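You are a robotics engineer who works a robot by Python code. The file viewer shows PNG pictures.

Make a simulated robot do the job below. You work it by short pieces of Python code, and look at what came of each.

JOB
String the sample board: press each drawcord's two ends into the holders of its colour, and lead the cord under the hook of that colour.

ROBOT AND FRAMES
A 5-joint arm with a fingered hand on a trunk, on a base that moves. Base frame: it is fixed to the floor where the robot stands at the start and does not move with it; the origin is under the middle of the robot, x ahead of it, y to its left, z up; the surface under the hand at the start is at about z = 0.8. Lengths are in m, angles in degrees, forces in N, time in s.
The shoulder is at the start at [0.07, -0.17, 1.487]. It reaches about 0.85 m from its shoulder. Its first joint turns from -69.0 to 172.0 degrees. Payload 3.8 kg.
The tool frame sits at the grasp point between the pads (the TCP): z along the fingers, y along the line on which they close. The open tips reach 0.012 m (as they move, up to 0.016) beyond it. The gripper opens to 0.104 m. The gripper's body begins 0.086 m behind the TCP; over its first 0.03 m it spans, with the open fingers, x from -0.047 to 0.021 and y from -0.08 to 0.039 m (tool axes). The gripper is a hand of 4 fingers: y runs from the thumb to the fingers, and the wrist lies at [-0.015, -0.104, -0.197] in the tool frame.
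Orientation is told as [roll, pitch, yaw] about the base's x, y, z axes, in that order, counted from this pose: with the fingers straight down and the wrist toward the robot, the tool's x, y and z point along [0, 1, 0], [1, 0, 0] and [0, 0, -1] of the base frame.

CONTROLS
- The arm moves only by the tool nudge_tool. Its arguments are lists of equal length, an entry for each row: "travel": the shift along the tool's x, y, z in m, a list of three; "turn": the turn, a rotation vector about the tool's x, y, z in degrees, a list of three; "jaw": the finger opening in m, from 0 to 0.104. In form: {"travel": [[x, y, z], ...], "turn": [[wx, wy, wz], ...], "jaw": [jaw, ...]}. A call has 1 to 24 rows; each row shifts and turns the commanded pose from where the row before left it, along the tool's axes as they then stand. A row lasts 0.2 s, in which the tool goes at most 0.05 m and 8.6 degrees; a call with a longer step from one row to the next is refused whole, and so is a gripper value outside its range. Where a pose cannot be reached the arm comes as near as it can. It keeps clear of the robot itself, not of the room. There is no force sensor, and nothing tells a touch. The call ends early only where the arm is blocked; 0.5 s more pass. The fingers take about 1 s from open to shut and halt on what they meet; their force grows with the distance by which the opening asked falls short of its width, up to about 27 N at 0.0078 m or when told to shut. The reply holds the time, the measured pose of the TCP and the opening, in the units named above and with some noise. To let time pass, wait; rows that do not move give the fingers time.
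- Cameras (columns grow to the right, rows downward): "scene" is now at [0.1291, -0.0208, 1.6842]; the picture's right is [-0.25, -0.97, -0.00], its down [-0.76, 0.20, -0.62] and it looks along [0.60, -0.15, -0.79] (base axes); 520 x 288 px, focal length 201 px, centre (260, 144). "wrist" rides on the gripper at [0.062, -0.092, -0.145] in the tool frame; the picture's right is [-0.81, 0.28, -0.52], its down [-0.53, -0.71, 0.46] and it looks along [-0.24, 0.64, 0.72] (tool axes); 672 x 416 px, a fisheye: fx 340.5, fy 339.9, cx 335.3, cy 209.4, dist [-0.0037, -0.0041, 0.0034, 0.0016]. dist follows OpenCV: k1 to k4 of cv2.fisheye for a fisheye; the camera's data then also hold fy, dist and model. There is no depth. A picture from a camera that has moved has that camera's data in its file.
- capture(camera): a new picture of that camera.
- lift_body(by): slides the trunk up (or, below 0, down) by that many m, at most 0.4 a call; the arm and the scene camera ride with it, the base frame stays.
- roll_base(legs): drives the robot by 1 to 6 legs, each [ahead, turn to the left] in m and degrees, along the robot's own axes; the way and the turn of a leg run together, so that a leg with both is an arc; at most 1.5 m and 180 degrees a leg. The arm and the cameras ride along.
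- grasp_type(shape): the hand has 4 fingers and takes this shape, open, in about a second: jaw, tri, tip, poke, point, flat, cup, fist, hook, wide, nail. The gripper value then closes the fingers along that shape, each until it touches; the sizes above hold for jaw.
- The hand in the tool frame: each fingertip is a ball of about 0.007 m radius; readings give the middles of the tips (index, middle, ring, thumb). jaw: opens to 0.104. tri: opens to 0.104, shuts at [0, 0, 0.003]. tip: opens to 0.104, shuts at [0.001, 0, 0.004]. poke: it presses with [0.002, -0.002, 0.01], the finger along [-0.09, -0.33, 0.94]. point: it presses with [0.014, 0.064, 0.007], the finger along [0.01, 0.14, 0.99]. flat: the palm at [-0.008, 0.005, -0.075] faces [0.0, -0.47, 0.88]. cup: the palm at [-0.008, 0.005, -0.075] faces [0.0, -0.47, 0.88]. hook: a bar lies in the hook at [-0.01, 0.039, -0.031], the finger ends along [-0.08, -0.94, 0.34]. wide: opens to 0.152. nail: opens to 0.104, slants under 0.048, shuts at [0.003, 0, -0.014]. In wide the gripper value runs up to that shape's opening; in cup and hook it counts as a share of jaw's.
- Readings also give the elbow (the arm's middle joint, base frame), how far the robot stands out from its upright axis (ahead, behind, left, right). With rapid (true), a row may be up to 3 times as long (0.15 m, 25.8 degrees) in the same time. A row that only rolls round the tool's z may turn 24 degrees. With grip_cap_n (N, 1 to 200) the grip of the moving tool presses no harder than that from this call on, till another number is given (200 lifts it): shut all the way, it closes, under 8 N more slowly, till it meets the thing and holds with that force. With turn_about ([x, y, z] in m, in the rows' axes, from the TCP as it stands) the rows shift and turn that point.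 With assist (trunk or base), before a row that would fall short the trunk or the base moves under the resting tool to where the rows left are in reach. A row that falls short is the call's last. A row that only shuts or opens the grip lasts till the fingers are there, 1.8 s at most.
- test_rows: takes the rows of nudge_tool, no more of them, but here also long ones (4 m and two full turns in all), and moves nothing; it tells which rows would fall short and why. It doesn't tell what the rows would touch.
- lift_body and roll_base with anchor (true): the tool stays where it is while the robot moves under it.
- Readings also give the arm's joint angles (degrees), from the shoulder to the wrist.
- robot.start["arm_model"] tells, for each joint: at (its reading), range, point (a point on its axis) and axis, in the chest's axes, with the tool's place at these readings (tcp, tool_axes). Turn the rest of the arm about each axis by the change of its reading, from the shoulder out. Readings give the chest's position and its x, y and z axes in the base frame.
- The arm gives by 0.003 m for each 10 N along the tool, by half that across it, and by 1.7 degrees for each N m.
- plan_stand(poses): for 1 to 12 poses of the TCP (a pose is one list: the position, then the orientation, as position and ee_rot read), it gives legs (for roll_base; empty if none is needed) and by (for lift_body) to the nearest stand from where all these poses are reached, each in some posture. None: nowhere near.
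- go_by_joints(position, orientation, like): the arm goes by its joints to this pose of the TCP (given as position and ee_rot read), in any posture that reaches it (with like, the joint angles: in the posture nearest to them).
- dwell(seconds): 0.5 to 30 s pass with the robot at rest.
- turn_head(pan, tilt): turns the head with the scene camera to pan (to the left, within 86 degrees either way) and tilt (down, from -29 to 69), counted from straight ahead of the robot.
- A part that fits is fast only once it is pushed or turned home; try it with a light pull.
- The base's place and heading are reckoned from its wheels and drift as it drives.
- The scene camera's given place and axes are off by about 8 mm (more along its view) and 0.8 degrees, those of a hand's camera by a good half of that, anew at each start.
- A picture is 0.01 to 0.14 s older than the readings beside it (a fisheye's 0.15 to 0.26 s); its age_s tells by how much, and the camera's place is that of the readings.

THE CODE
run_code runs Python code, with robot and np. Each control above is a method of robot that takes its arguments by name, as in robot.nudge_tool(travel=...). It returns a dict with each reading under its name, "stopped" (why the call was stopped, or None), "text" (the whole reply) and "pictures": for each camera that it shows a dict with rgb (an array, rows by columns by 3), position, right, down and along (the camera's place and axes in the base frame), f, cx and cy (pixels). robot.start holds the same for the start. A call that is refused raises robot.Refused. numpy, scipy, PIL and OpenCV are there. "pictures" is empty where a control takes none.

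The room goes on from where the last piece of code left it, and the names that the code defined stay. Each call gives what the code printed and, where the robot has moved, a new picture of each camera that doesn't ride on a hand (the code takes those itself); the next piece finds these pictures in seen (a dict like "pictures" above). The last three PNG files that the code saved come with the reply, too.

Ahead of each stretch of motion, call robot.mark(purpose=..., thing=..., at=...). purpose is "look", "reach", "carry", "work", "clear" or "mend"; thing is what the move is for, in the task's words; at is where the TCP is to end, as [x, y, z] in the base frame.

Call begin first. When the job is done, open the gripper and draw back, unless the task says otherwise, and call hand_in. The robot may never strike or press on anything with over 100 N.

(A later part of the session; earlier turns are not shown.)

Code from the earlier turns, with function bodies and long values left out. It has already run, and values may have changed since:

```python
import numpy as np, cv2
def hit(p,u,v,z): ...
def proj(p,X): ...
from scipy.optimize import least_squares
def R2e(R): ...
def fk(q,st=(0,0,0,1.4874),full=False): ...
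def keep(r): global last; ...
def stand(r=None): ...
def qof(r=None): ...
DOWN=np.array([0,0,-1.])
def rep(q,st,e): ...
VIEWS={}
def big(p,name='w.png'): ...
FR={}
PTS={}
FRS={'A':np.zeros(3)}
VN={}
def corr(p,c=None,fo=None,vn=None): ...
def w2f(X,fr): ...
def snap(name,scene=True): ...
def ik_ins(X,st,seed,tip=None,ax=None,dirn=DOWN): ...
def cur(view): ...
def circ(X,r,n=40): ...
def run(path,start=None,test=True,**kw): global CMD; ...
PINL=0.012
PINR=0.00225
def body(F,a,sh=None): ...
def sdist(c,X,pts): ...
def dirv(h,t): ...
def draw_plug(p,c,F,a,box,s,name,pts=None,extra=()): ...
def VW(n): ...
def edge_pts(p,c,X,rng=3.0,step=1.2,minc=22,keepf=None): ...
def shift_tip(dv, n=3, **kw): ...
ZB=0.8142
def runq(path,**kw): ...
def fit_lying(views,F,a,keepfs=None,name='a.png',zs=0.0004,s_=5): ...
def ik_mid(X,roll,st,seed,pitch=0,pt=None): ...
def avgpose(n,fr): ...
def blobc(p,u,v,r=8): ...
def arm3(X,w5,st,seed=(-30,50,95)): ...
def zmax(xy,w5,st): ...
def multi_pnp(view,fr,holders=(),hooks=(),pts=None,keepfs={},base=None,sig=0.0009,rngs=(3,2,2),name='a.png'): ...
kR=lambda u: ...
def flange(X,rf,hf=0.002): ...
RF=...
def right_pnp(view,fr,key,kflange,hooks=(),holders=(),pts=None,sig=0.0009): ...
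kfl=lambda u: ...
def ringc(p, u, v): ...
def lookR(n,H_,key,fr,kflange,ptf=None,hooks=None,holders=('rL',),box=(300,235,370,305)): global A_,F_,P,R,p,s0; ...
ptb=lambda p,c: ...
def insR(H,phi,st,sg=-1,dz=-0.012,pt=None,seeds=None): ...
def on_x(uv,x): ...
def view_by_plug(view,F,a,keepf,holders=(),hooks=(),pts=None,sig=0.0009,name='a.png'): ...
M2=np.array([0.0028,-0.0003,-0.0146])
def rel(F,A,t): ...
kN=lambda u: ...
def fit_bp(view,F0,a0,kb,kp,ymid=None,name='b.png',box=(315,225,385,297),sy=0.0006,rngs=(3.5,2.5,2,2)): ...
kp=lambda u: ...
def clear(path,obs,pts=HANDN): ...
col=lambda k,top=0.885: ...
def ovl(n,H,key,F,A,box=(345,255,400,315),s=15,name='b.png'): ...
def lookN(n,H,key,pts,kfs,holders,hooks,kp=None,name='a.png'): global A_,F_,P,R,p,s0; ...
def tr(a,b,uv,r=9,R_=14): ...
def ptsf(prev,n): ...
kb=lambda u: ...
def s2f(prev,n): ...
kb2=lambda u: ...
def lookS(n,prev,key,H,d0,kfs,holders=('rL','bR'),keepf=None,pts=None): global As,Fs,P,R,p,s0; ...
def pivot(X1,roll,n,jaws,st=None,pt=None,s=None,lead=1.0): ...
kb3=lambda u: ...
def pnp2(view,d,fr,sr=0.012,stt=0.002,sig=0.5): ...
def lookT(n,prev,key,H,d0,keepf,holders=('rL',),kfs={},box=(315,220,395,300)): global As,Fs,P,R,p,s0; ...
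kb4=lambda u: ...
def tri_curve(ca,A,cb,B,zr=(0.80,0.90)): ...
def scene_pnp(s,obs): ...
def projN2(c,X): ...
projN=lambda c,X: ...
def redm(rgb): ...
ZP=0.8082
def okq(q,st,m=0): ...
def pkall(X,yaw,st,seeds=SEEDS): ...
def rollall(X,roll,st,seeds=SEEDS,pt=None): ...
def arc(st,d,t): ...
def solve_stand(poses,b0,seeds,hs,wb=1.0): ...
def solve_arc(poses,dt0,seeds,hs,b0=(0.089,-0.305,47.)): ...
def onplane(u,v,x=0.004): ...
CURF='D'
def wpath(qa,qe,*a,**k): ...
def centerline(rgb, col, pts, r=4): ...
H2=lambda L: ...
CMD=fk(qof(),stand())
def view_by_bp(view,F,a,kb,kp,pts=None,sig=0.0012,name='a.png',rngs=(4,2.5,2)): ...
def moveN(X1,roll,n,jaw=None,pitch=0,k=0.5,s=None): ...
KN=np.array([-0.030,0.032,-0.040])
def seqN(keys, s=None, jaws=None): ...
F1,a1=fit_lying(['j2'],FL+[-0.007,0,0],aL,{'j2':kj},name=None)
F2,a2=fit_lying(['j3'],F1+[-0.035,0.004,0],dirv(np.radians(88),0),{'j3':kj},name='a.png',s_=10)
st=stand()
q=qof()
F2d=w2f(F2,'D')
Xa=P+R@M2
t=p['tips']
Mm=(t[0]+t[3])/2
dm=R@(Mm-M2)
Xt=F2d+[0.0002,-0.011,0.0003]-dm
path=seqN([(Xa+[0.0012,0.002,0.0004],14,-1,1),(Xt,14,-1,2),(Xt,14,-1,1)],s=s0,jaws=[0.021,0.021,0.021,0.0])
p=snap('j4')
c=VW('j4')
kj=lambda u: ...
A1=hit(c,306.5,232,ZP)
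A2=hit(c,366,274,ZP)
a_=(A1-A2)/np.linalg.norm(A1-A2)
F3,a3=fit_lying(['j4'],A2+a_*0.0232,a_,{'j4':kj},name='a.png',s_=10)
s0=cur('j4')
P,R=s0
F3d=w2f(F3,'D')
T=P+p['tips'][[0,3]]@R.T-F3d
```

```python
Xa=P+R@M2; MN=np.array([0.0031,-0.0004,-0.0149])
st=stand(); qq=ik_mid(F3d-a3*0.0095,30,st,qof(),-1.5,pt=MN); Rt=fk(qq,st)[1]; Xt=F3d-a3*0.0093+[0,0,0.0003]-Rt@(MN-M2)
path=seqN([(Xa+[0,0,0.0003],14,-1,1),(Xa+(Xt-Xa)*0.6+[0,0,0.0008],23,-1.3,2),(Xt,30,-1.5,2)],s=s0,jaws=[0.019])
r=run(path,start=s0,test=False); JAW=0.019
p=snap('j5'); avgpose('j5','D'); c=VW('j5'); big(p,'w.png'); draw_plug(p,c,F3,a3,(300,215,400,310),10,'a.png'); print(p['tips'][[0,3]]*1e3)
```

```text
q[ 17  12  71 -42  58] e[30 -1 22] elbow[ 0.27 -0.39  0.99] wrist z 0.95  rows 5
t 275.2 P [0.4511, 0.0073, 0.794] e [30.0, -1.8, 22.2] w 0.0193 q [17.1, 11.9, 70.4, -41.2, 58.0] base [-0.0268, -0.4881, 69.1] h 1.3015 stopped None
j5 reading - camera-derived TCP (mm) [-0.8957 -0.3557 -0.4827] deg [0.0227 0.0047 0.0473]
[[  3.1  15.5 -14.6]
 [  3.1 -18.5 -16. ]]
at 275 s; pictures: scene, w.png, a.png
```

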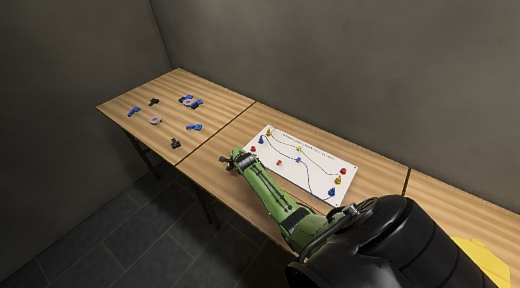

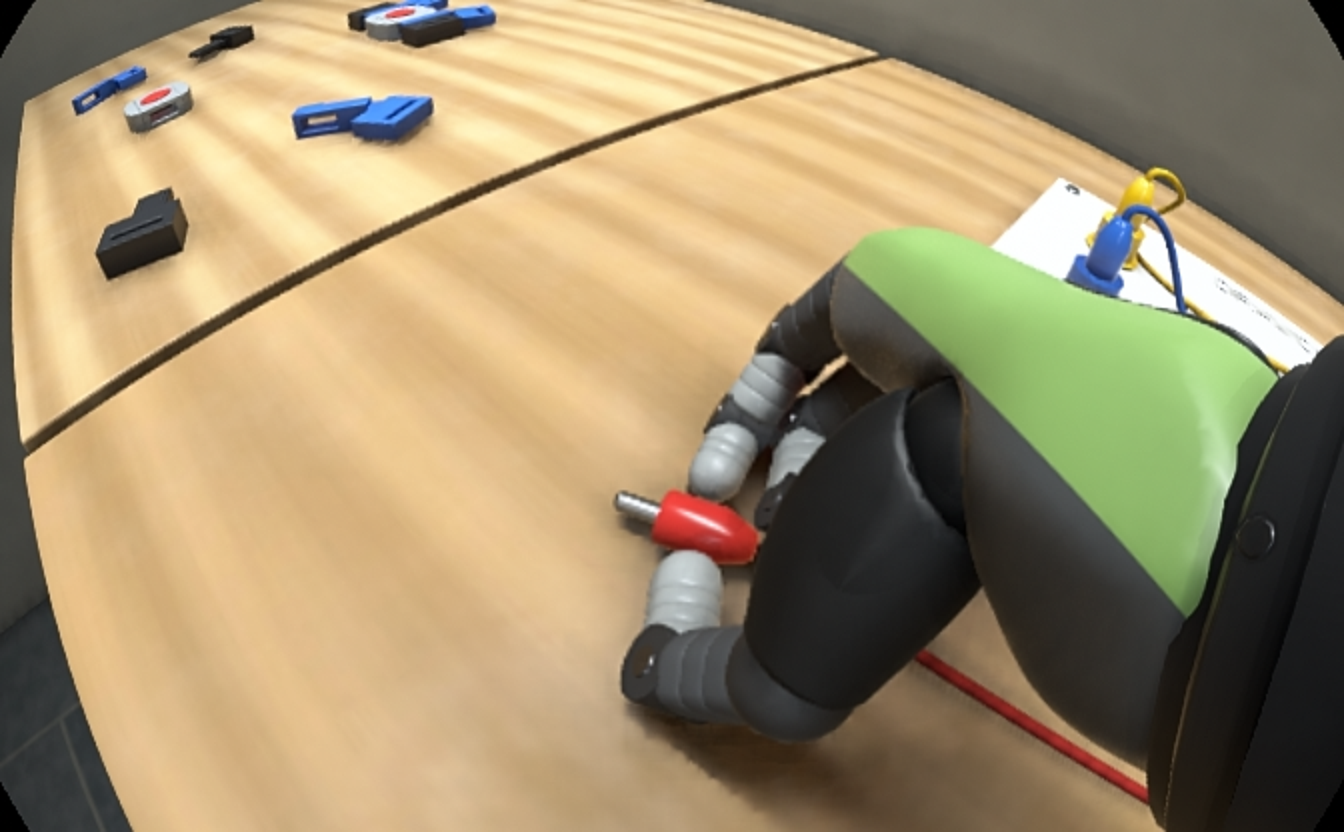

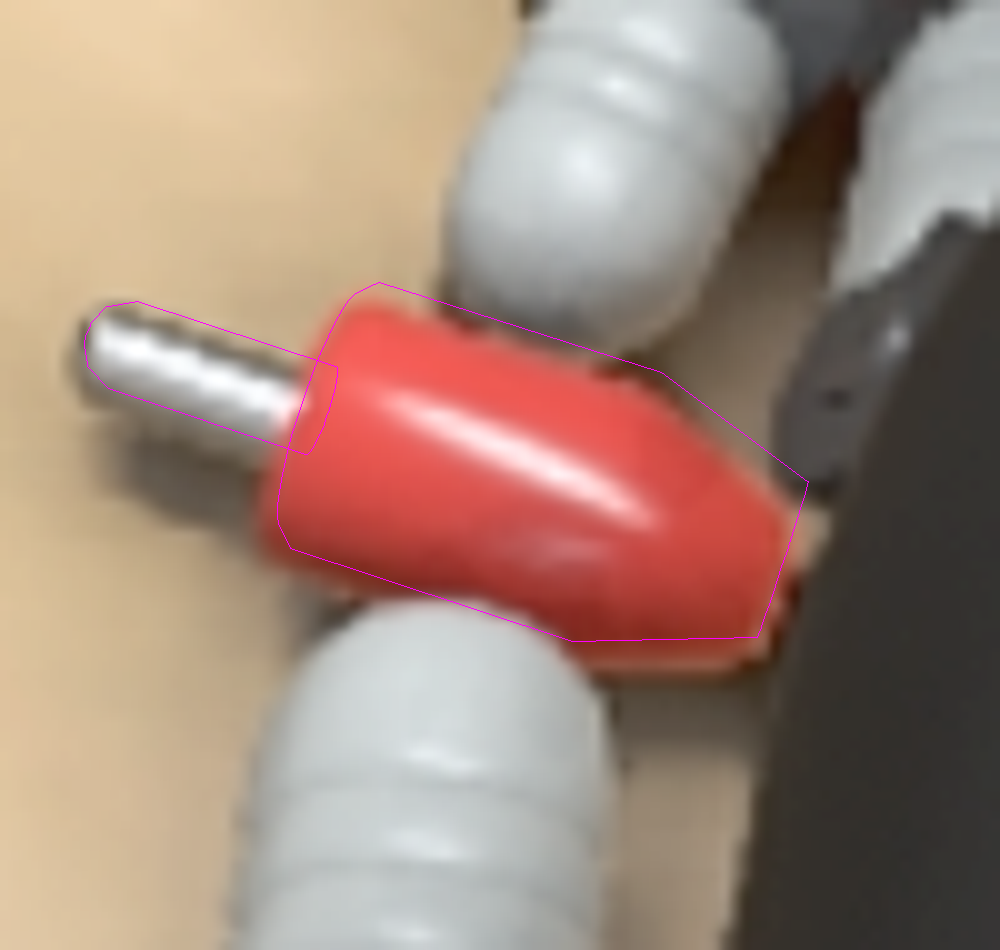

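```python
kj=lambda u:not(u[1]>272 and 335<u[0]<361) and not (u[0]>375) and not (u[0]<332 and 250<u[1]<262) and not (u[1]<253 and 347<u[0]<366)
F4,a4=fit_lying(['j5'],F3+[-0.001,0,0],a3,{'j5':kj},name='a.png',s_=10,zs=0.0008); s0=cur('j5'); P,R=s0; F4d=w2f(F4,'D')
T=P+p['tips'][[0,3]]@R.T-F4d; print('behind face',(-T@a4*1e3).round(1),'lateral',(T@np.cross(a4,[0,0,1])*1e3).round(1),'z',(T[:,2]*1e3).round(1),'cmd diff',(P-CMD[0])*1e3,last['chest axes'][2])
```

```text
front [0.446  0.0113 0.8093] heading 106.1 rms [np.float64(0.33)]
behind face [ 7.4 11.7] lateral [ 18.2 -15.6] z [-0.6 -0.5] cmd diff [ 0.304   0.0451 -0.1211] [0.0, -0.0002, 1.0]
at 275 s; pictures: a.png
```

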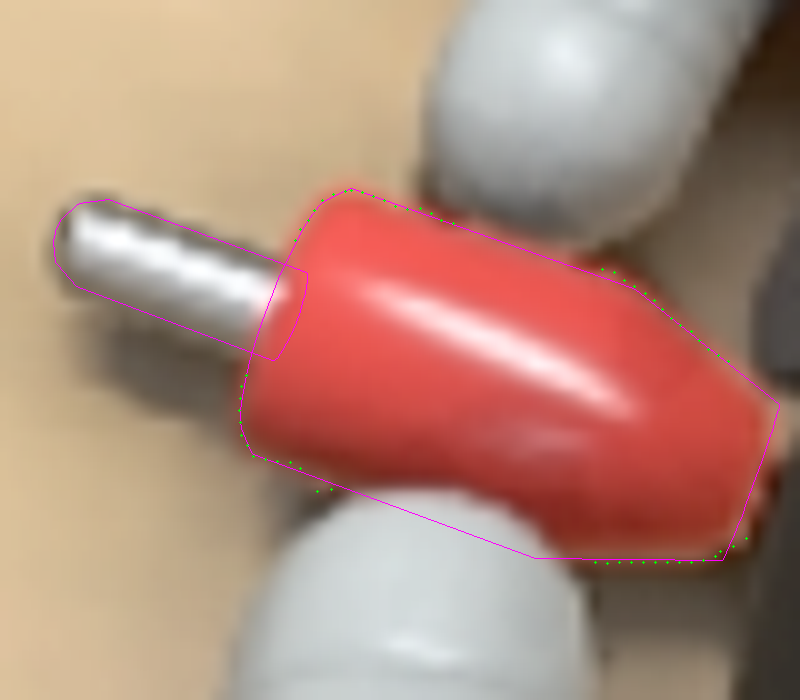

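```python
Xa=P+R@M2; e=R2e(R); lat=np.cross(a4,[0,0,1]); Xt=Xa-lat*0.0009+[0,0,-0.0005]
path=seqN([(Xt,e[0],e[1],1),(Xt,e[0],e[1],1)],s=s0,jaws=[0.016,0.0])
r=run(path,start=s0,test=False,grip_cap_n=8); JAW=0.0
p=snap('j6',scene=False); avgpose('j6','D'); P,R=cur('j6'); F0=R.T@(F4d-P); a0=R.T@a4; UP=R.T@[0,0,1.]
kL=lambda u:not(u[1]>266 and 334<u[0]<364) and not (u[0]>375) and not (u[0]<333 and 249<u[1]<262)
kLp=lambda u:u[0]<325
F_,A_=fit_bp('j6',F0,a0,kL,None,name='a.png',box=(300,230,385,295)); rel(F_,A_,p['tips'])
robot.mark(purpose='carry',thing='red drawcord, left end',at=[round(float(x),3) for x in w2f(PTS['rL'],'D')+[0.012,0,0.018]])
r=run(seqN([(Xt+[0,0,0.02],e[0],e[1],3)]),start=CMD,test=False)
p=snap('j7'); avgpose('j7','D'); F_,A_=fit_bp('j7',F_,A_,kL,None,name='b.png',box=(300,230,385,295)); rel(F_,A_,p['tips'])
```

```text
q[ 17  12  71 -41  58] e[30 -2 22] elbow[ 0.27 -0.39  0.99] wrist z 0.95  rows 2
t 276.3 P [0.4498, 0.0068, 0.7933] e [29.8, -1.8, 22.2] w 0.0095 q [17.0, 11.9, 70.6, -41.3, 57.9] base [-0.0268, -0.4881, 69.1] h 1.3015 stopped None
j6 reading - camera-derived TCP (mm) [-1.9811  0.0257 -0.5163] deg [-0.1217 -0.0215 -0.1157]
j6 bias 0.18 centre [  3.3  -1.8 -15.1] axis [0.855 0.076 0.513] tip [21.7 -0.2 -4. ] rms 0.21 None
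   pinch behind face 9.2  plug up 0.1  y -0.2  sep 23.3
q[ 17  12  75 -46  59] e[30 -2 22] elbow[ 0.27 -0.39  0.99] wrist z 0.97  rows 3
t 277.3 P [0.4509, 0.0078, 0.8124] e [29.9, -1.7, 21.8] w 0.0099 q [16.6, 12.4, 75.0, -45.5, 58.5] base [-0.0268, -0.4881, 69.1] h 1.3015 stopped None
j7 reading - camera-derived TCP (mm) [-0.0965  0.0039  0.3752] deg [ 0.1227  0.0295 -0.0531]
j7 bias 0.07 centre [  2.7  -1.4 -13. ] axis [0.849 0.019 0.529] tip [20.9 -1.  -1.6] rms 0.28 None
   pinch behind face 10.0  plug up -1.7  y -0.1  sep 24.6
at 277 s; pictures: scene, a.png, b.png
```

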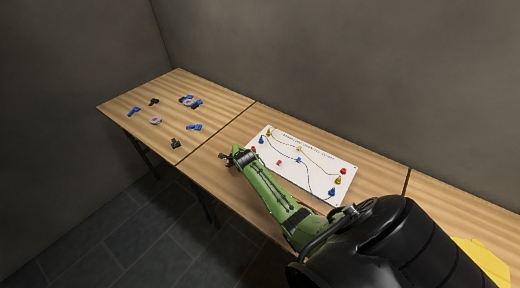

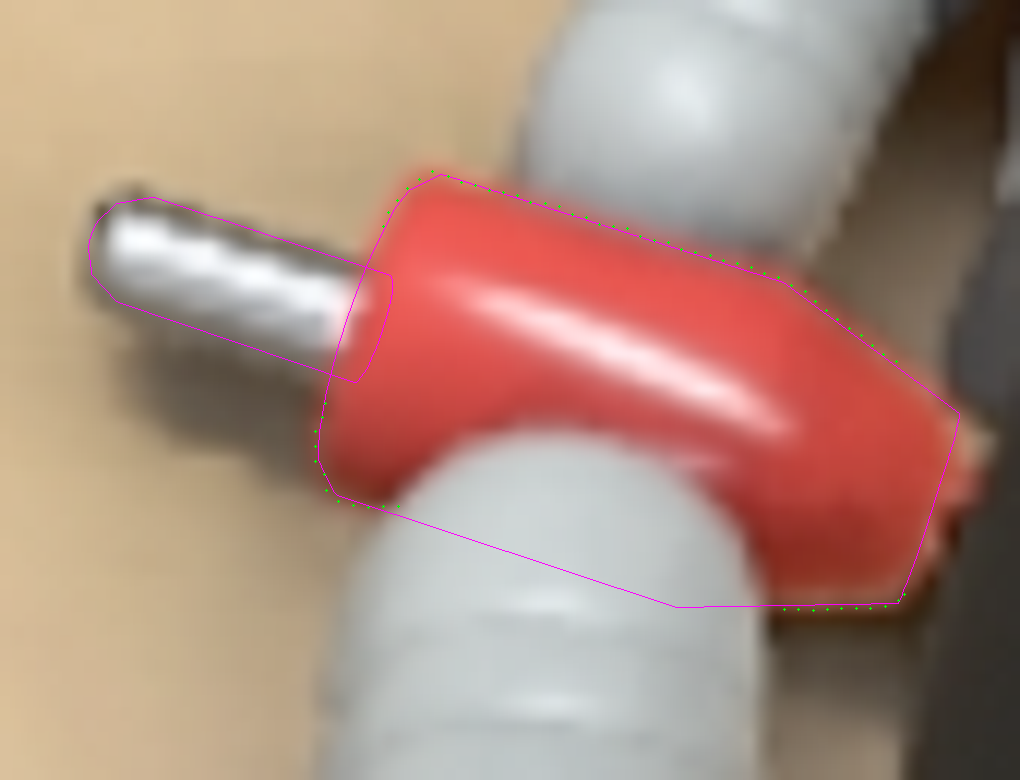

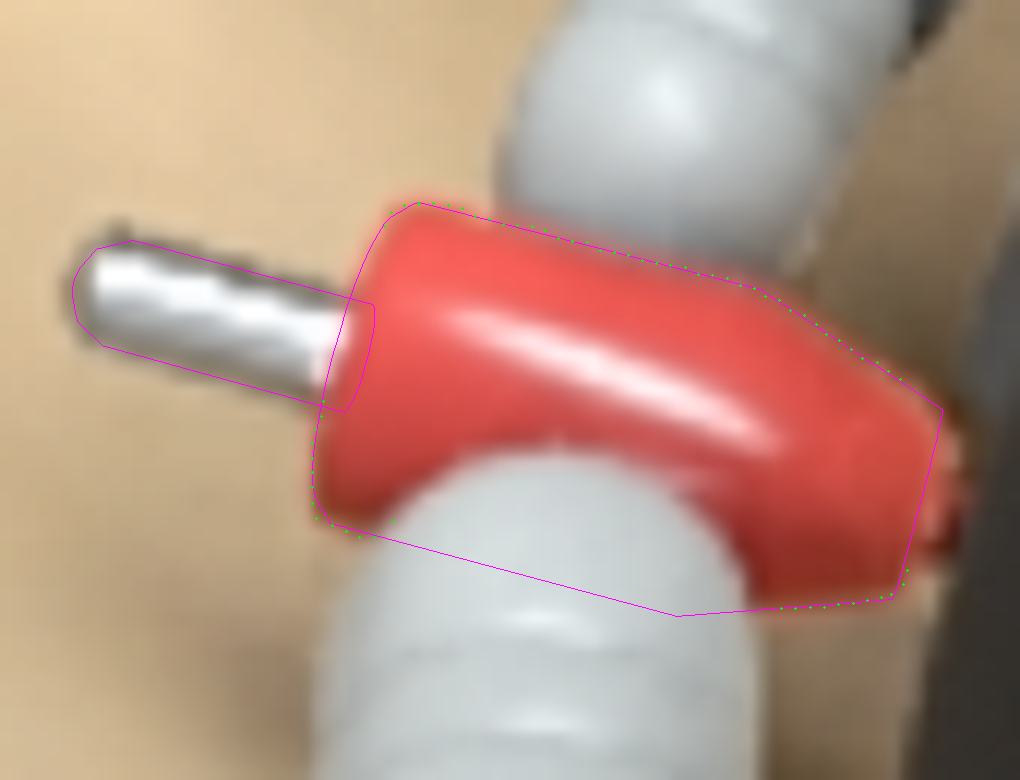

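```python
FT,AXT=F_,A_; TIP=FT+AXT*PINL; UP=np.cross([0,1,0],AXT); UP*=-np.sign(UP[2]); UP/=np.linalg.norm(UP)
HRL=w2f(PTS['rL'],'D'); st=stand(); qa=qof()
qe=ik_ins(HRL+[0,0,0.006],st,np.array([14,20,72,-23,-47.])); print(rep(qe,st,0)); Pa=fk(qa,st)[0]; Pe=fk(qe,st)[0]; print(Pa,Pe)
for s_ in np.linspace(0,1,7):
    q=qa+(qe-qa)*s_; P_,R_=fk(q,st); print(P_.round(3),(P_+R_@TIP).round(3),rep(q,st,0))
path,qs=wpath(qa,qe,[Pa+[0.012,-0.008,0.03],(Pa+Pe)/2+[0,0,0.04],Pe+[-0.006,0,0.02]],st,sched=[qa[3:]+(qe[3:]-qa[3:])*f for f in (0.15,0.55,0.95)],v=0.02,w=6.5,ja=0,jb=0)
CAM=np.array([0.062,-0.092,-0.145]); cl=clear(path,[col('rL',0.832),col('bL')])
for (P_,R_,j),q,c_ in zip(path,qs,cl): print((P_+R_@TIP).round(3),R2e(R_).round(),q.round(),c_.round(3),(P_+R_@CAM).round(3))
```

```text
q[ 13  21  76 -28 -48] e[-58   1 102] elbow[ 0.31 -0.43  1.  ] wrist z 0.97 
[0.4516 0.0073 0.8125] [ 0.5733 -0.0474  0.8529]
[0.452 0.007 0.813] [0.444 0.023 0.824] q[ 17  12  75 -46  58] e[30 -2 22] elbow[ 0.27 -0.39  0.99] wrist z 0.97 
[ 0.467 -0.004  0.811] [0.454 0.01  0.819] q[ 16  14  75 -43  41] e[ 18 -10  35] elbow[ 0.28 -0.4   0.99] wrist z 0.97 
[ 0.486 -0.015  0.812] [ 0.469 -0.003  0.815] q[ 15  15  75 -40  23] e[  4 -16  50] elbow[ 0.28 -0.41  0.99] wrist z 0.97 
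[ 0.508 -0.026  0.817] [ 0.489 -0.017  0.814] q[ 15  17  76 -37   5] e[-12 -18  65] elbow[ 0.29 -0.41  0.99] wrist z 0.97 
[ 0.53  -0.035  0.825] [ 0.512 -0.03   0.816] q[ 14  18  76 -34 -12] e[-29 -15  80] elbow[ 0.29 -0.42  1.  ] wrist z 0.97 
[ 0.553 -0.042  0.837] [ 0.536 -0.042  0.823] q[ 14  20  76 -31 -30] e[-44  -9  93] elbow[ 0.3  -0.43  1.  ] wrist z 0.97 
[ 0.573 -0.047  0.853] [ 0.561 -0.051  0.836] q[ 13  21  76 -28 -48] e[-58   1 102] elbow[ 0.31 -0.43  1.  ] wrist z 0.97 
rows 19 worst mm 0.0 q min [ 11.  12.  75. -46. -48.] max [ 17.  22.  85. -28.  58.]
[0.444 0.021 0.833] [29. -5. 25.] [ 16.  13.  77. -45.  55.] [0.834 0.068 0.112] [ 0.364 -0.052  0.97 ]
[0.445 0.018 0.84 ] [26. -8. 28.] [ 15.  13.  79. -44.  51.] [0.841 0.07  0.111] [ 0.36  -0.058  0.973]
[0.448 0.015 0.847] [ 23. -12.  32.] [ 14.  14.  81. -43.  46.] [0.848 0.073 0.11 ] [ 0.357 -0.064  0.973]
[0.452 0.012 0.853] [ 20. -15.  36.] [ 14.  15.  82. -43.  41.] [0.855 0.077 0.11 ] [ 0.355 -0.07   0.973]
[0.456 0.009 0.857] [ 15. -18.  41.] [ 13.  15.  83. -42.  35.] [0.86  0.083 0.112] [ 0.354 -0.076  0.971]
[0.461 0.006 0.86 ] [ 10. -21.  46.] [ 13.  16.  84. -41.  29.] [0.864 0.089 0.111] [ 0.354 -0.082  0.967]
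[0.467 0.002 0.863] [  4. -23.  52.] [ 13.  17.  84. -39.  23.] [0.868 0.096 0.11 ] [ 0.356 -0.089  0.962]
[ 0.474 -0.002  0.865] [ -3. -24.  58.] [ 13.  17.  85. -38.  16.] [0.872 0.095 0.11 ] [ 0.359 -0.096  0.956]
[ 0.482 -0.006  0.866] [-10. -25.  65.] [ 13.  18.  85. -37.   9.] [0.875 0.088 0.111] [ 0.363 -0.103  0.95 ]
[ 0.49  -0.011  0.867] [-17. -24.  71.] [ 12.  18.  85. -36.   3.] [0.878 0.082 0.111] [ 0.369 -0.111  0.943]
[ 0.499 -0.016  0.867] [-24. -23.  77.] [ 12.  19.  85. -35.  -4.] [0.88  0.076 0.111] [ 0.376 -0.12   0.936]
[ 0.508 -0.022  0.867] [-31. -21.  82.] [ 12.  20.  85. -34. -11.] [0.882 0.07  0.109] [ 0.384 -0.128  0.929]
[ 0.517 -0.027  0.866] [-37. -19.  87.] [ 12.  20.  85. -33. -17.] [0.883 0.065 0.1  ] [ 0.392 -0.137  0.922]
[ 0.526 -0.033  0.866] [-43. -16.  92.] [ 11.  21.  84. -32. -23.] [0.883 0.061 0.092] [ 0.401 -0.145  0.915]
[ 0.535 -0.038  0.864] [-48. -12.  95.] [ 11.  21.  84. -31. -29.] [0.884 0.058 0.084] [ 0.411 -0.153  0.909]
[ 0.543 -0.044  0.862] [-52.  -9.  98.] [ 11.  22.  83. -30. -35.] [0.883 0.055 0.076] [ 0.42  -0.161  0.903]
[ 0.551 -0.048  0.859] [-56.  -5. 101.] [ 11.  22.  82. -29. -40.] [0.88  0.052 0.069] [ 0.43  -0.168  0.897]
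[ 0.56  -0.052  0.849] [-58.  -1. 102.] [ 12.  22.  79. -28. -45.] [0.871 0.043 0.062] [ 0.439 -0.172  0.888]
[ 0.561 -0.051  0.836] [-58.   1. 102.] [ 13.  21.  76. -28. -48.] [0.858 0.031 0.06 ] [ 0.441 -0.17   0.879]
at 277 s; pictures: none, as the robot has not moved
```

```python
r=runq(path,grip_cap_n=8)
p=snap('k0'); avgpose('k0','D'); big(p,'w.png'); c=VW('k0')
F_,A_=fit_bp('k0',FT,AXT,kL,None,name='b.png',box=(285,230,385,300)); rel(F_,A_,p['tips']); print({k:proj(c,PTS[k]).round(1).tolist() for k in ('s1','s4','rL','bL','yL')})
```

```text
t 281.6 P [0.5736, -0.0472, 0.8533] e [-58.1, 0.8, 102.5] w 0.0088 q [12.9, 21.0, 76.1, -27.3, -47.4] base [-0.0268, -0.4881, 69.1] h 1.3023 stopped None
k0 reading - camera-derived TCP (mm) [0.5858 0.0495 0.705 ] deg [ 0.1817 -0.0841  0.1078]
k0 bias -0.06 centre [  2.8  -1.6 -12.7] axis [0.827 0.062 0.558] tip [20.6 -0.3 -0.7] rms 0.37 None
   pinch behind face 10.3  plug up -1.6  y -0.2  sep 25.0
{'s1': [289.1, 369.8], 's4': [294.6, 158.9], 'rL': [294.3, 250.2], 'bL': [292.3, 327.8], 'yL': [291.3, 376.6]}
at 282 s; pictures: scene, w.png, b.png
```

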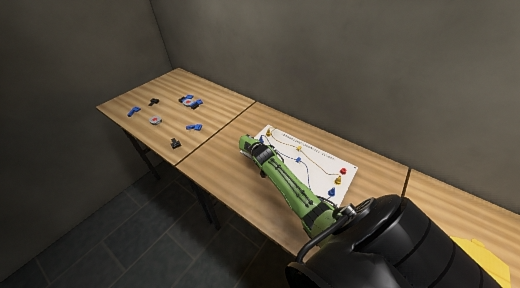

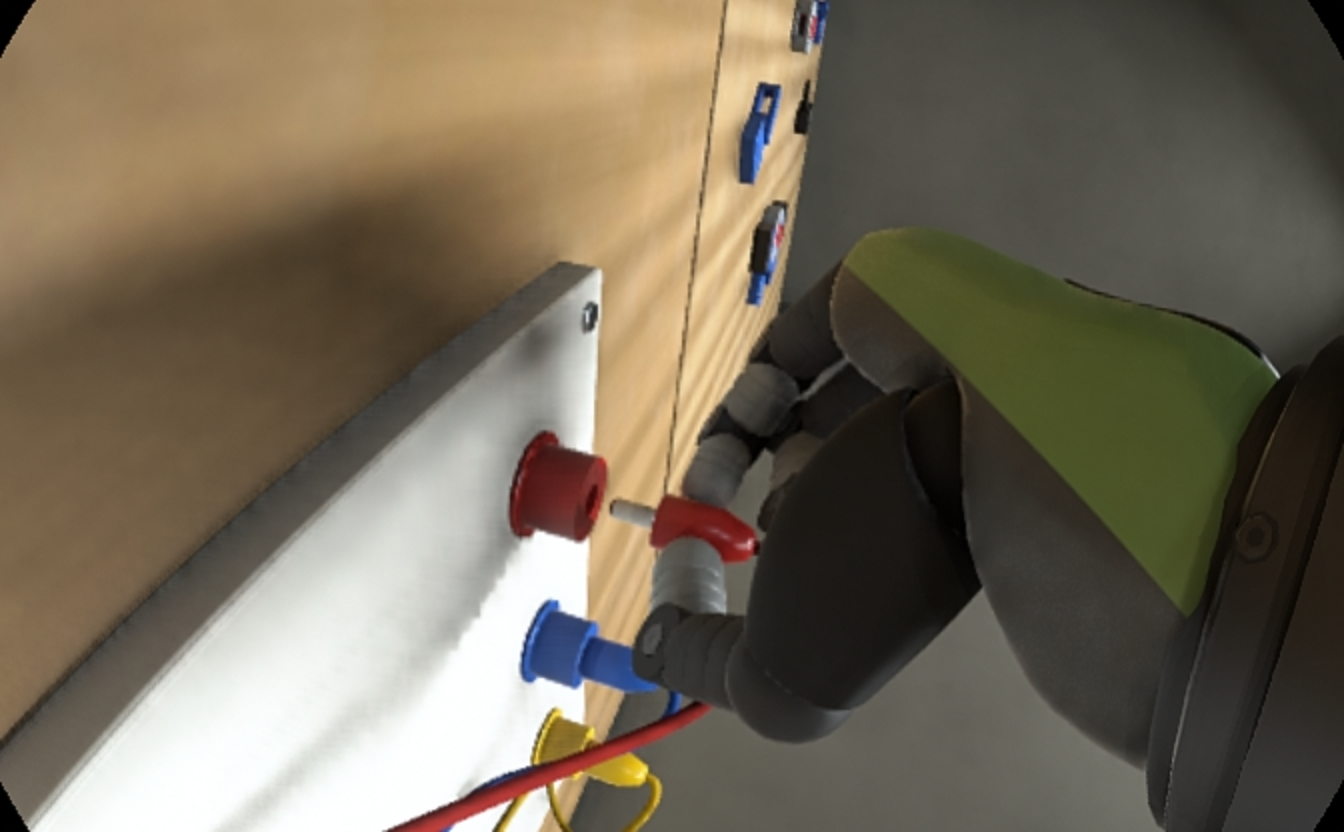

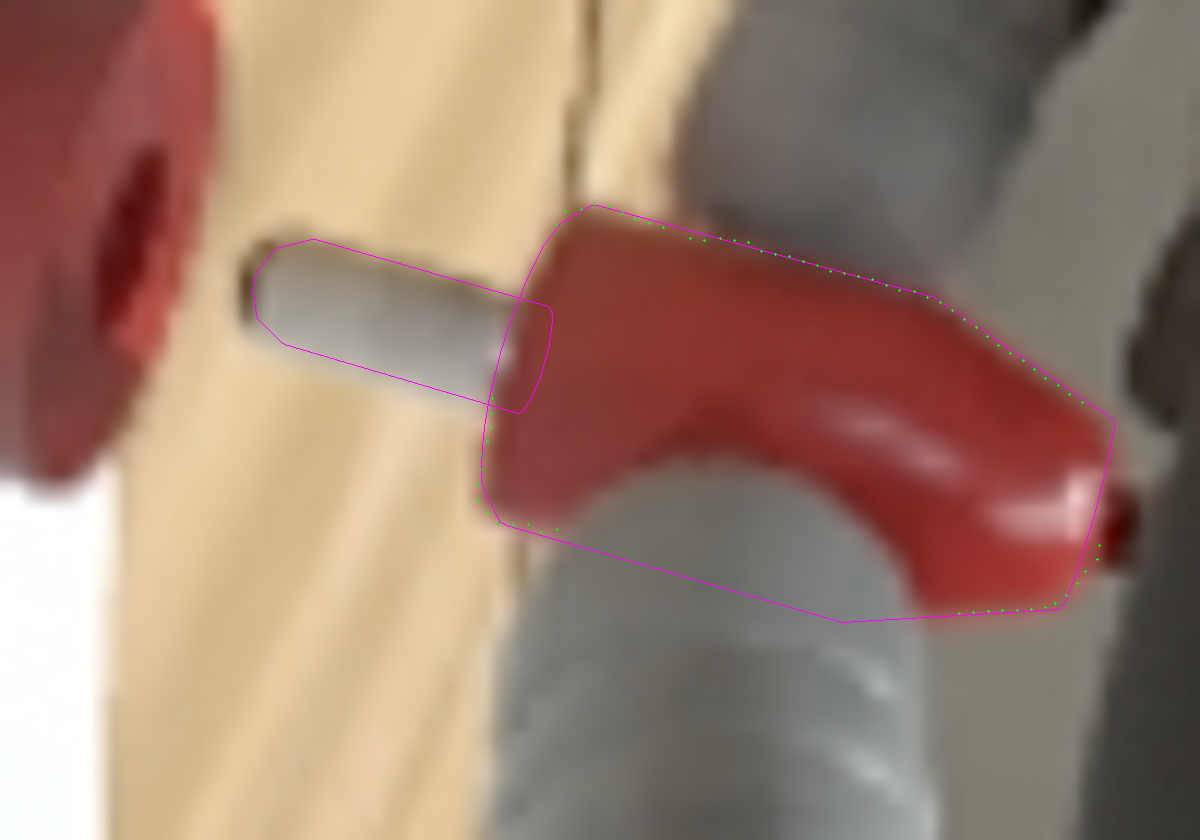

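```python
def hol_pnp(view,keys,pts=None,sig=0.0012,rngs=(4,2.5,2),name='a.png',box=None,kx=lambda u:True):
    p=VIEWS[view]; fr=FR[view]; base=VN[view].copy(); x=base.copy()
    def inside(c,X,u,m=1.0): return sdist(c,X,np.array([u]))[0]<m
    for rg in rngs:
        c=corr(p,None,FRS[fr],x); obs=[]
        for k in keys:
            X=PTS[k]; cy=np.array(circ(X,0.011,60)+circ(np.r_[X[:2],ZB+0.002],0.011,60)); fl=flange(X,RF); pl=body(X,DOWN) 
            ok=lambda u:3<u[0]<668 and 3<u[1]<412 and kx(u)
            obs.append((cy,edge_pts(p,c,cy,rg,minc=16,keepf=lambda u:ok(u) and not inside(c,fl,u,1.5) and not inside(c,pl,u,2.5)).reshape(-1,2)))
            obs.append((fl,edge_pts(p,c,fl,rg,minc=16,keepf=lambda u:ok(u) and not inside(c,cy,u,1.0)).reshape(-1,2)))
        obs=[o for o in obs if len(o[1])>3]
        def f(x):
            c=corr(p,None,FRS[fr],x[:6]); r=[(sdist(c,X,e)-x[6])/1.2 for X,e in obs]+[(x[:6]-base)[:3]/0.002,(x[:6]-base)[3:]/sig,[x[6]/0.2]]
            if pts: r.append(((projN(c,np.array([PTS[k] for k in pts]))-np.array(list(pts.values())))/0.4).ravel())
            return np.concatenate(r)
        sol=least_squares(f,np.r_[x,0],x_scale=[1e-3]*6+[0.3],loss='soft_l1',f_scale=0.6); x=sol.x[:6]
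    VN[view]=x; c=VW(view); print(view,[(len(e),np.std(sdist(c,X,e)).round(2).item()) for X,e in obs],'bias',sol.x[6].round(2),'moved',((x-base)[3:]*1e3).round(1),np.degrees((x-base)[:3]).round(2))
    return obs
def lookK(n,H,key,keys,screw,fitF=None,box=(245,205,385,300),kx=lambda u:True):
    global p,s0,P,R,F_,A_
    if n not in VIEWS: p=snap(n)
    p=VIEWS[n]; avgpose(n,CURF); pts={screw:blobc(p,*proj(VW(n),PTS[screw]),10)} if screw else None
    hol_pnp(n,keys,pts,kx=kx); s0=cur(n); P,R=s0
    F_,A_=fit_bp(n,*(fitF or (FT,AXT)),kL,None,name=None); rel(F_,A_,p['tips'])
    print('cmd',((CMD[0]+CMD[1]@TIP-H)*1e3).round(1),'nominal',((P+R@TIP-H)*1e3).round(1),'tip',((P+R@(F_+A_*PINL)-H)*1e3).round(1),'centre',((P+R@(F_-A_*0.0095)-H)*1e3).round(1),'axis',(R@A_).round(3),last['chest axes'][2])
    c=VW(n); W=lambda X:X-H+PTS[key]; Fw=W(P+R@F_); Aw=R@A_; T=Fw+Aw*PINL
    draw_plug(p,c,Fw,Aw,box,8,'b.png',None,extra=[(circ(PTS[key],0.011),(0,255,0)),(circ(PTS[key],0.004),(0,255,255)),(circ(np.r_[PTS[key][:2],ZB],RF),(0,255,0)),(circ(np.r_[T[:2],H[2]],PINR),(255,255,0))])
lookK('k0',HRL,'rL',('rL','bL'),'s4')
```

```text
k0 [(45, 0.2), (69, 0.27), (37, 0.19), (53, 0.22)] bias -0.25 moved [ 0.5 -0.2 -0.4] [ 0.01 -0.04  0.06]
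k0 bias -0.06 centre [  2.8  -1.6 -12.7] axis [0.827 0.062 0.558] tip [20.6 -0.3 -0.7] rms 0.37 None
   pinch behind face 10.3  plug up -1.6  y -0.2  sep 25.0
cmd [-0.  0.  6.] nominal [0.5 0.2 5.8] tip [1.2 1.1 5.5] centre [ 0.7 -0.  27. ] axis [ 0.025  0.052 -0.998] [0.0002, 0.0002, 1.0]
at 282 s; pictures: b.png
```

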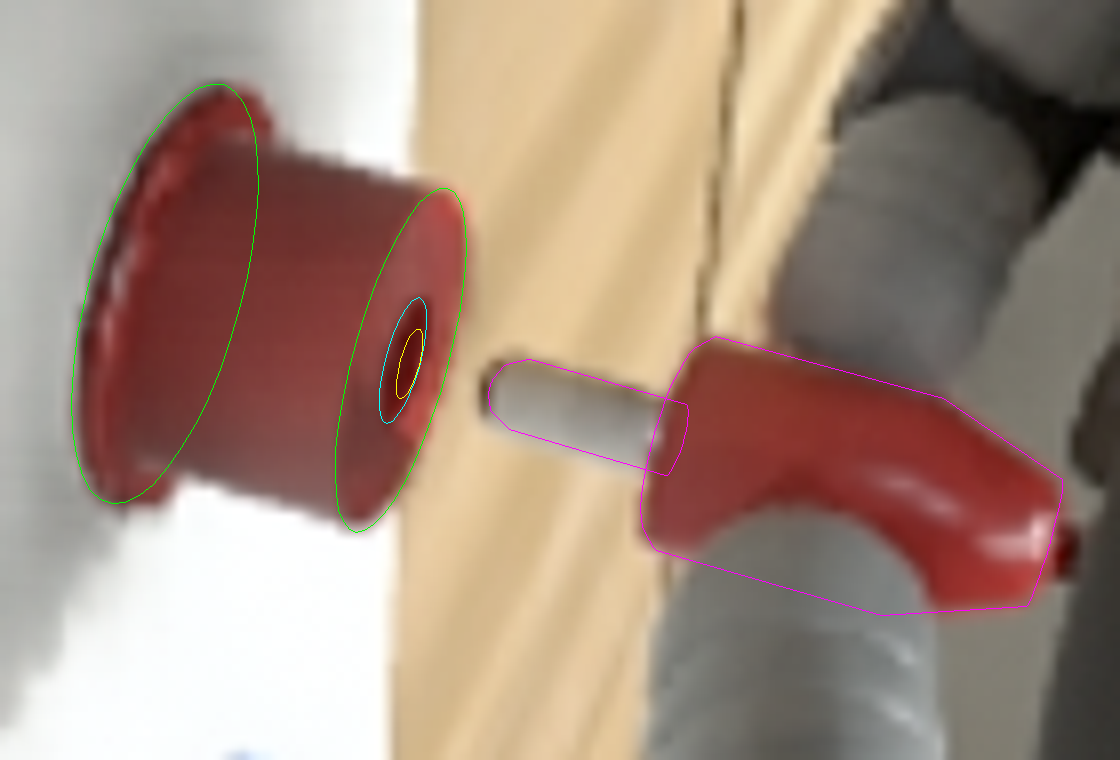

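```python
robot.mark(purpose='work',thing='red drawcord, left end: press into its holder',at=[round(float(x),3) for x in CMD[0]+[0,0,-0.018]])
r=shift_tip(np.array([[-0.0004,-0.0002,-0.0025],[-0.0007,-0.0003,-0.0055],[-0.0007,-0.0003,-0.0078],[-0.0008,-0.0004,-0.0098]]))
lookK('k1',HRL,'rL',('rL','bL'),'s4',kx=lambda u:u[0]<312 or u[1]<245)
```

```text
t 283.0 P [0.5711, -0.0484, 0.8436] e [-58.1, 0.9, 102.8] w 0.0088 q [13.1, 20.5, 74.3, -25.7, -47.9] base [-0.0268, -0.4881, 69.1] h 1.3023 stopped None
k1 reading - camera-derived TCP (mm) [ 0.4518 -2.7646 -0.7052] deg [ 0.091  -0.0948  0.0979]
k1 [(47, 0.26), (68, 0.33), (39, 0.14), (52, 0.17)] bias -0.27 moved [1.4 0.2 0. ] [ 0.01 -0.02  0.01]
k1 bias -0.02 centre [  2.   -1.3 -12.7] axis [0.846 0.004 0.533] tip [20.2 -1.2 -1.3] rms 0.23 None
   pinch behind face 9.7  plug up -1.9  y 0.0  sep 24.7
cmd [-0.8 -0.4 -3.8] nominal [-0.6  0.1 -3. ] tip [ 0.1  0.1 -2.6] centre [-0.   0.3 18.9] axis [ 0.006 -0.011 -1.   ] [-0.0001, -0.0003, 1.0]
at 283 s; pictures: scene, b.png
```

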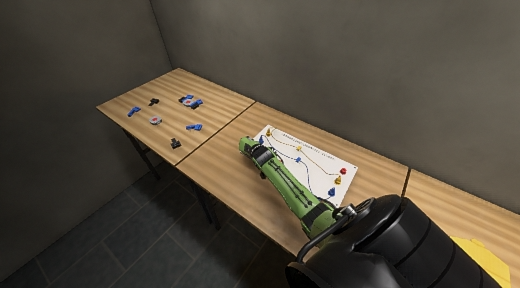

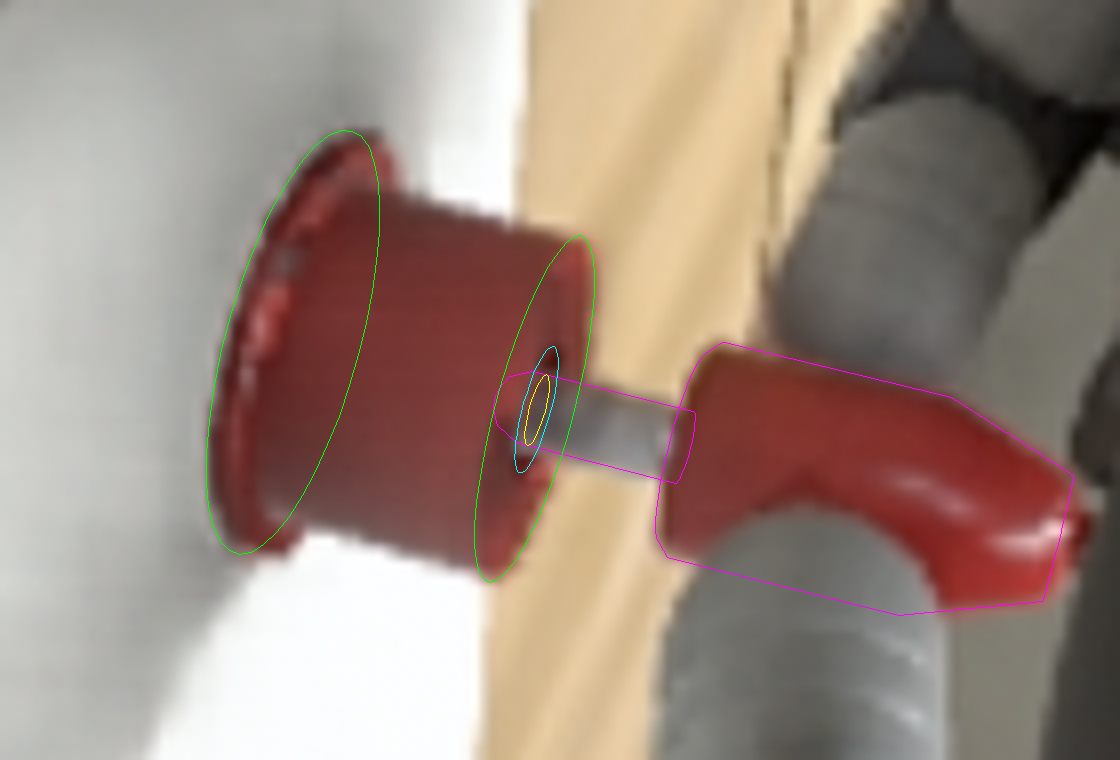

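```python
r=shift_tip(np.array([[-0.0001,-0.0002,-0.0015],[-0.0002,-0.0004,-0.0035],[-0.0003,-0.0006,-0.0055]]))
lookK('k2',HRL,'rL',('rL','bL'),'s4',fitF=(F_,A_),kx=lambda u:u[0]<318 or u[1]<245)
```

```text
t 284.1 P [0.571, -0.0472, 0.8403] e [-57.9, 0.8, 103.0] w 0.0078 q [13.1, 20.4, 73.4, -24.7, -48.0] base [-0.0268, -0.4881, 69.1] h 1.3023 stopped None
k2 reading - camera-derived TCP (mm) [ 0.9743 -0.8288  0.9584] deg [0.0433 0.0866 0.1996]
k2 [(49, 0.22), (67, 0.34), (39, 0.27), (51, 0.21)] bias -0.16 moved [ 0.5 -0.   0.9] [ 0.02 -0.01  0.05]
k2 bias -0.03 centre [  1.5  -1.5 -13.5] axis [ 0.839 -0.018  0.544] tip [19.5 -1.9 -1.8] rms 0.24 None
   pinch behind face 9.0  plug up -1.4  y -0.0  sep 22.8
cmd [-1.1 -1.  -9.3] nominal [-1.9 -0.2 -6.6] tip [-1.2 -0.9 -5.4] centre [-1.7 -0.3 16.1] axis [ 0.024 -0.028 -0.999] [-0.0005, -0.0004, 1.0]
at 284 s; pictures: scene, b.png
```

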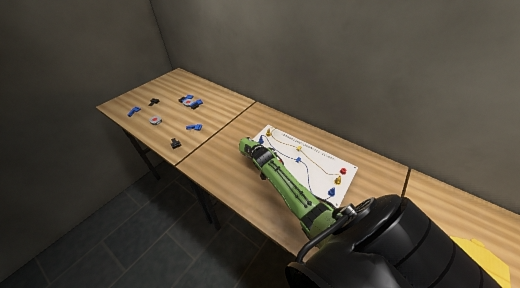

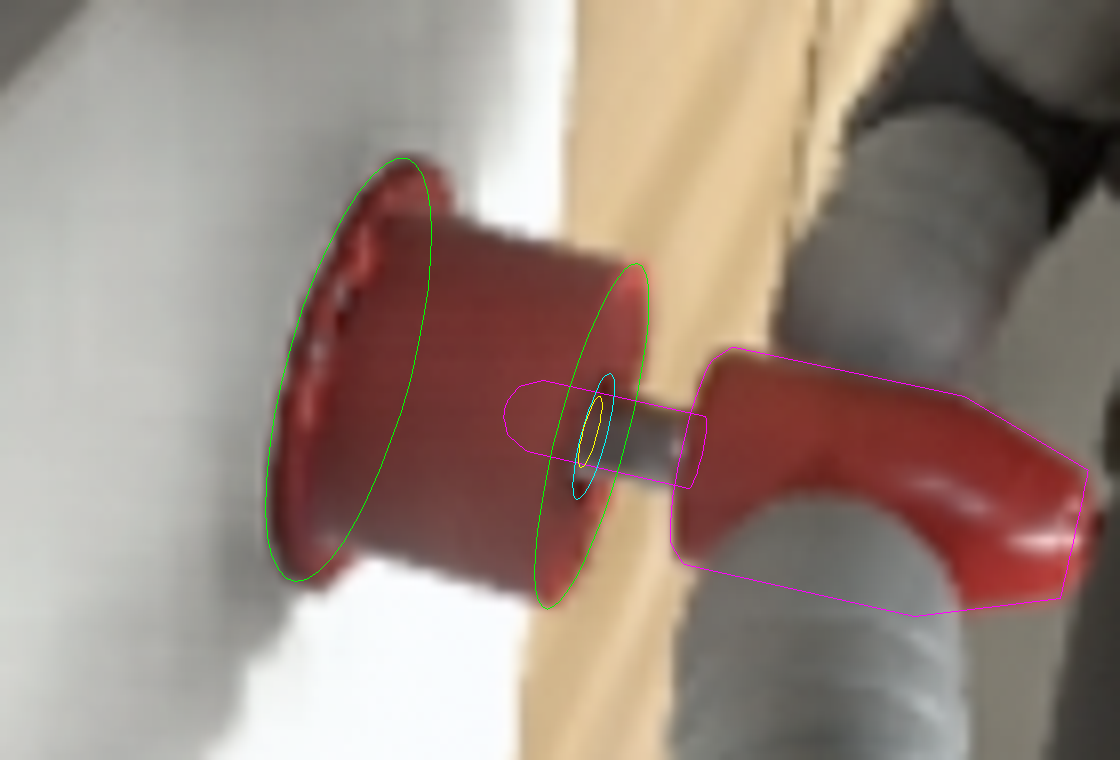

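```python
r=shift_tip(np.array([[0.0001,-0.0002,-0.0008],[0.0001,-0.0006,-0.003],[0,-0.001,-0.0058],[-0.0001,-0.0014,-0.008],[-0.0001,-0.0014,-0.0088]]),grip_cap_n=16)
lookK('k3',HRL,'rL',('rL','bL'),'s4',fitF=(F_,A_),kx=lambda u:u[0]<322 or u[1]<245); print(p['tips'][[0,3]]*1e3)
```

```text
t 285.2 P [0.5703, -0.0471, 0.8353] e [-58.3, 0.7, 103.3] w 0.0073 q [13.1, 20.2, 72.2, -23.2, -48.4] base [-0.0268, -0.4881, 69.1] h 1.3019 stopped None
k3 reading - camera-derived TCP (mm) [ 0.7418 -0.6894 -1.4414] deg [0.1242 0.1857 0.1074]
k3 [(44, 0.21), (66, 0.34), (35, 0.2), (51, 0.2)] bias -0.21 moved [0.9 0.2 2.1] [ 0.04  0.06 -0.02]
k3 bias 0.05 centre [ -0.9  -1.1 -13.9] axis [0.787 0.029 0.617] tip [16.  -0.4 -0.6] rms 0.71 None
   pinch behind face 8.1  plug up -2.2  y -0.0  sep 21.8
cmd [ -1.2  -2.4 -18.1] nominal [ -2.   -0.4 -11.2] tip [ 1.2  1.  -7.5] centre [-1.1  0.1 13.8] axis [ 0.107  0.04  -0.993] [-0.0012, -0.0009, 1.0]
[[  3.    9.9 -13. ]
 [  0.1 -11.9 -16.4]]
at 285 s; pictures: scene, b.png
```

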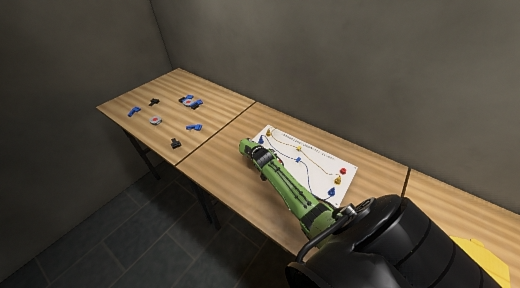

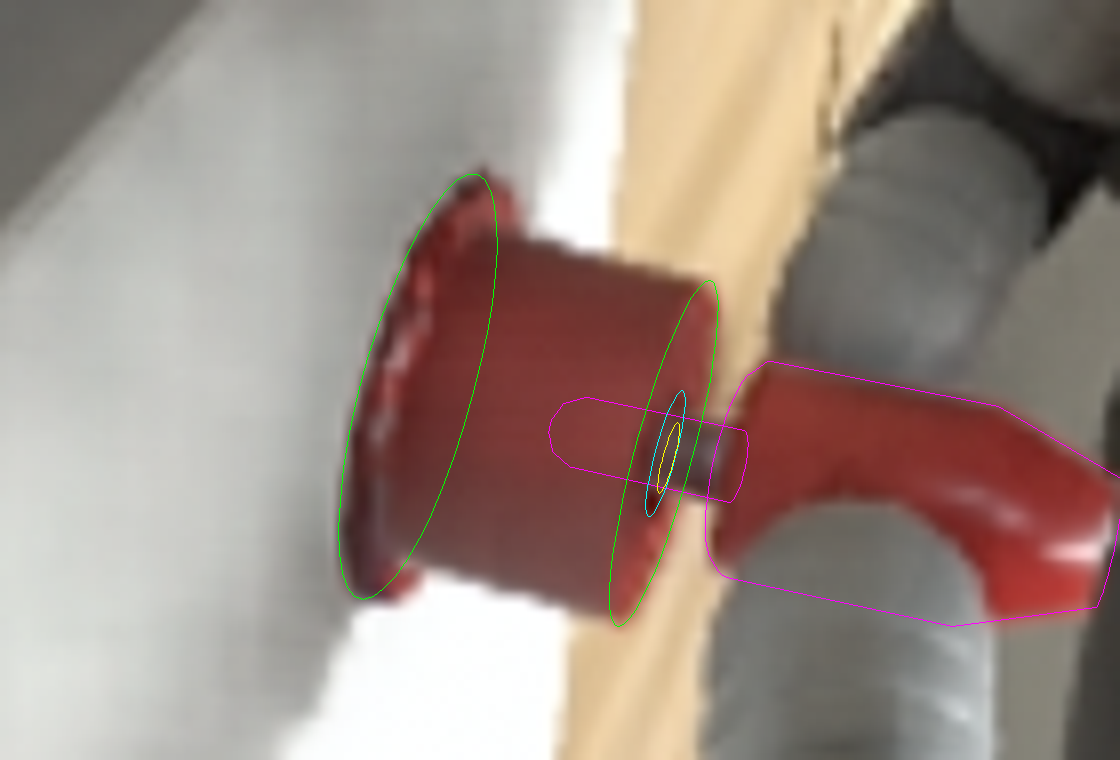

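```python
r=shift_tip(np.array([[0.0008,-0.0003,0],[0.0016,-0.0006,-0.0006],[0.0018,-0.0009,-0.002]]))
kL=lambda u:not(u[1]>266 and 336<u[0]<368) and not (u[0]>380) and not (u[0]<340 and 252<u[1]<270)
lookK('k4',HRL,'rL',('rL','bL'),'s4',fitF=(F_,A_),kx=lambda u:u[0]<322 or u[1]<245,box=(255,205,395,300)); print(p['tips'][[0,3]]*1e3)
```

```text
t 286.0 P [0.571, -0.0482, 0.8341] e [-58.2, 0.8, 103.1] w 0.0073 q [13.2, 20.1, 71.5, -22.7, -48.4] base [-0.0268, -0.4881, 69.1] h 1.3018 stopped None
k4 reading - camera-derived TCP (mm) [ 0.1544 -0.5241 -0.0864] deg [-0.0692  0.035   0.0354]
k4 [(39, 0.47), (66, 0.28), (31, 0.16), (51, 0.21)] bias -0.23 moved [0.7 0.9 1.5] [ 0.03 -0.01  0.01]
k4 bias 0.0 centre [ -1.   -1.  -13.7] axis [0.84  0.006 0.543] tip [17.1 -0.9 -2. ] rms 0.17 None
   pinch behind face 7.7  plug up -2.9  y 0.0  sep 21.8
cmd [  0.6  -3.3 -20.1] nominal [ -1.3  -0.5 -13.9] tip [  0.3   0.1 -10.4] centre [-0.2  0.2 11.1] axis [ 0.021 -0.002 -1.   ] [-0.0014, -0.0007, 1.0]
[[  3.    9.9 -13. ]
 [  1.2 -11.9 -17.2]]
at 286 s; pictures: scene, b.png
```

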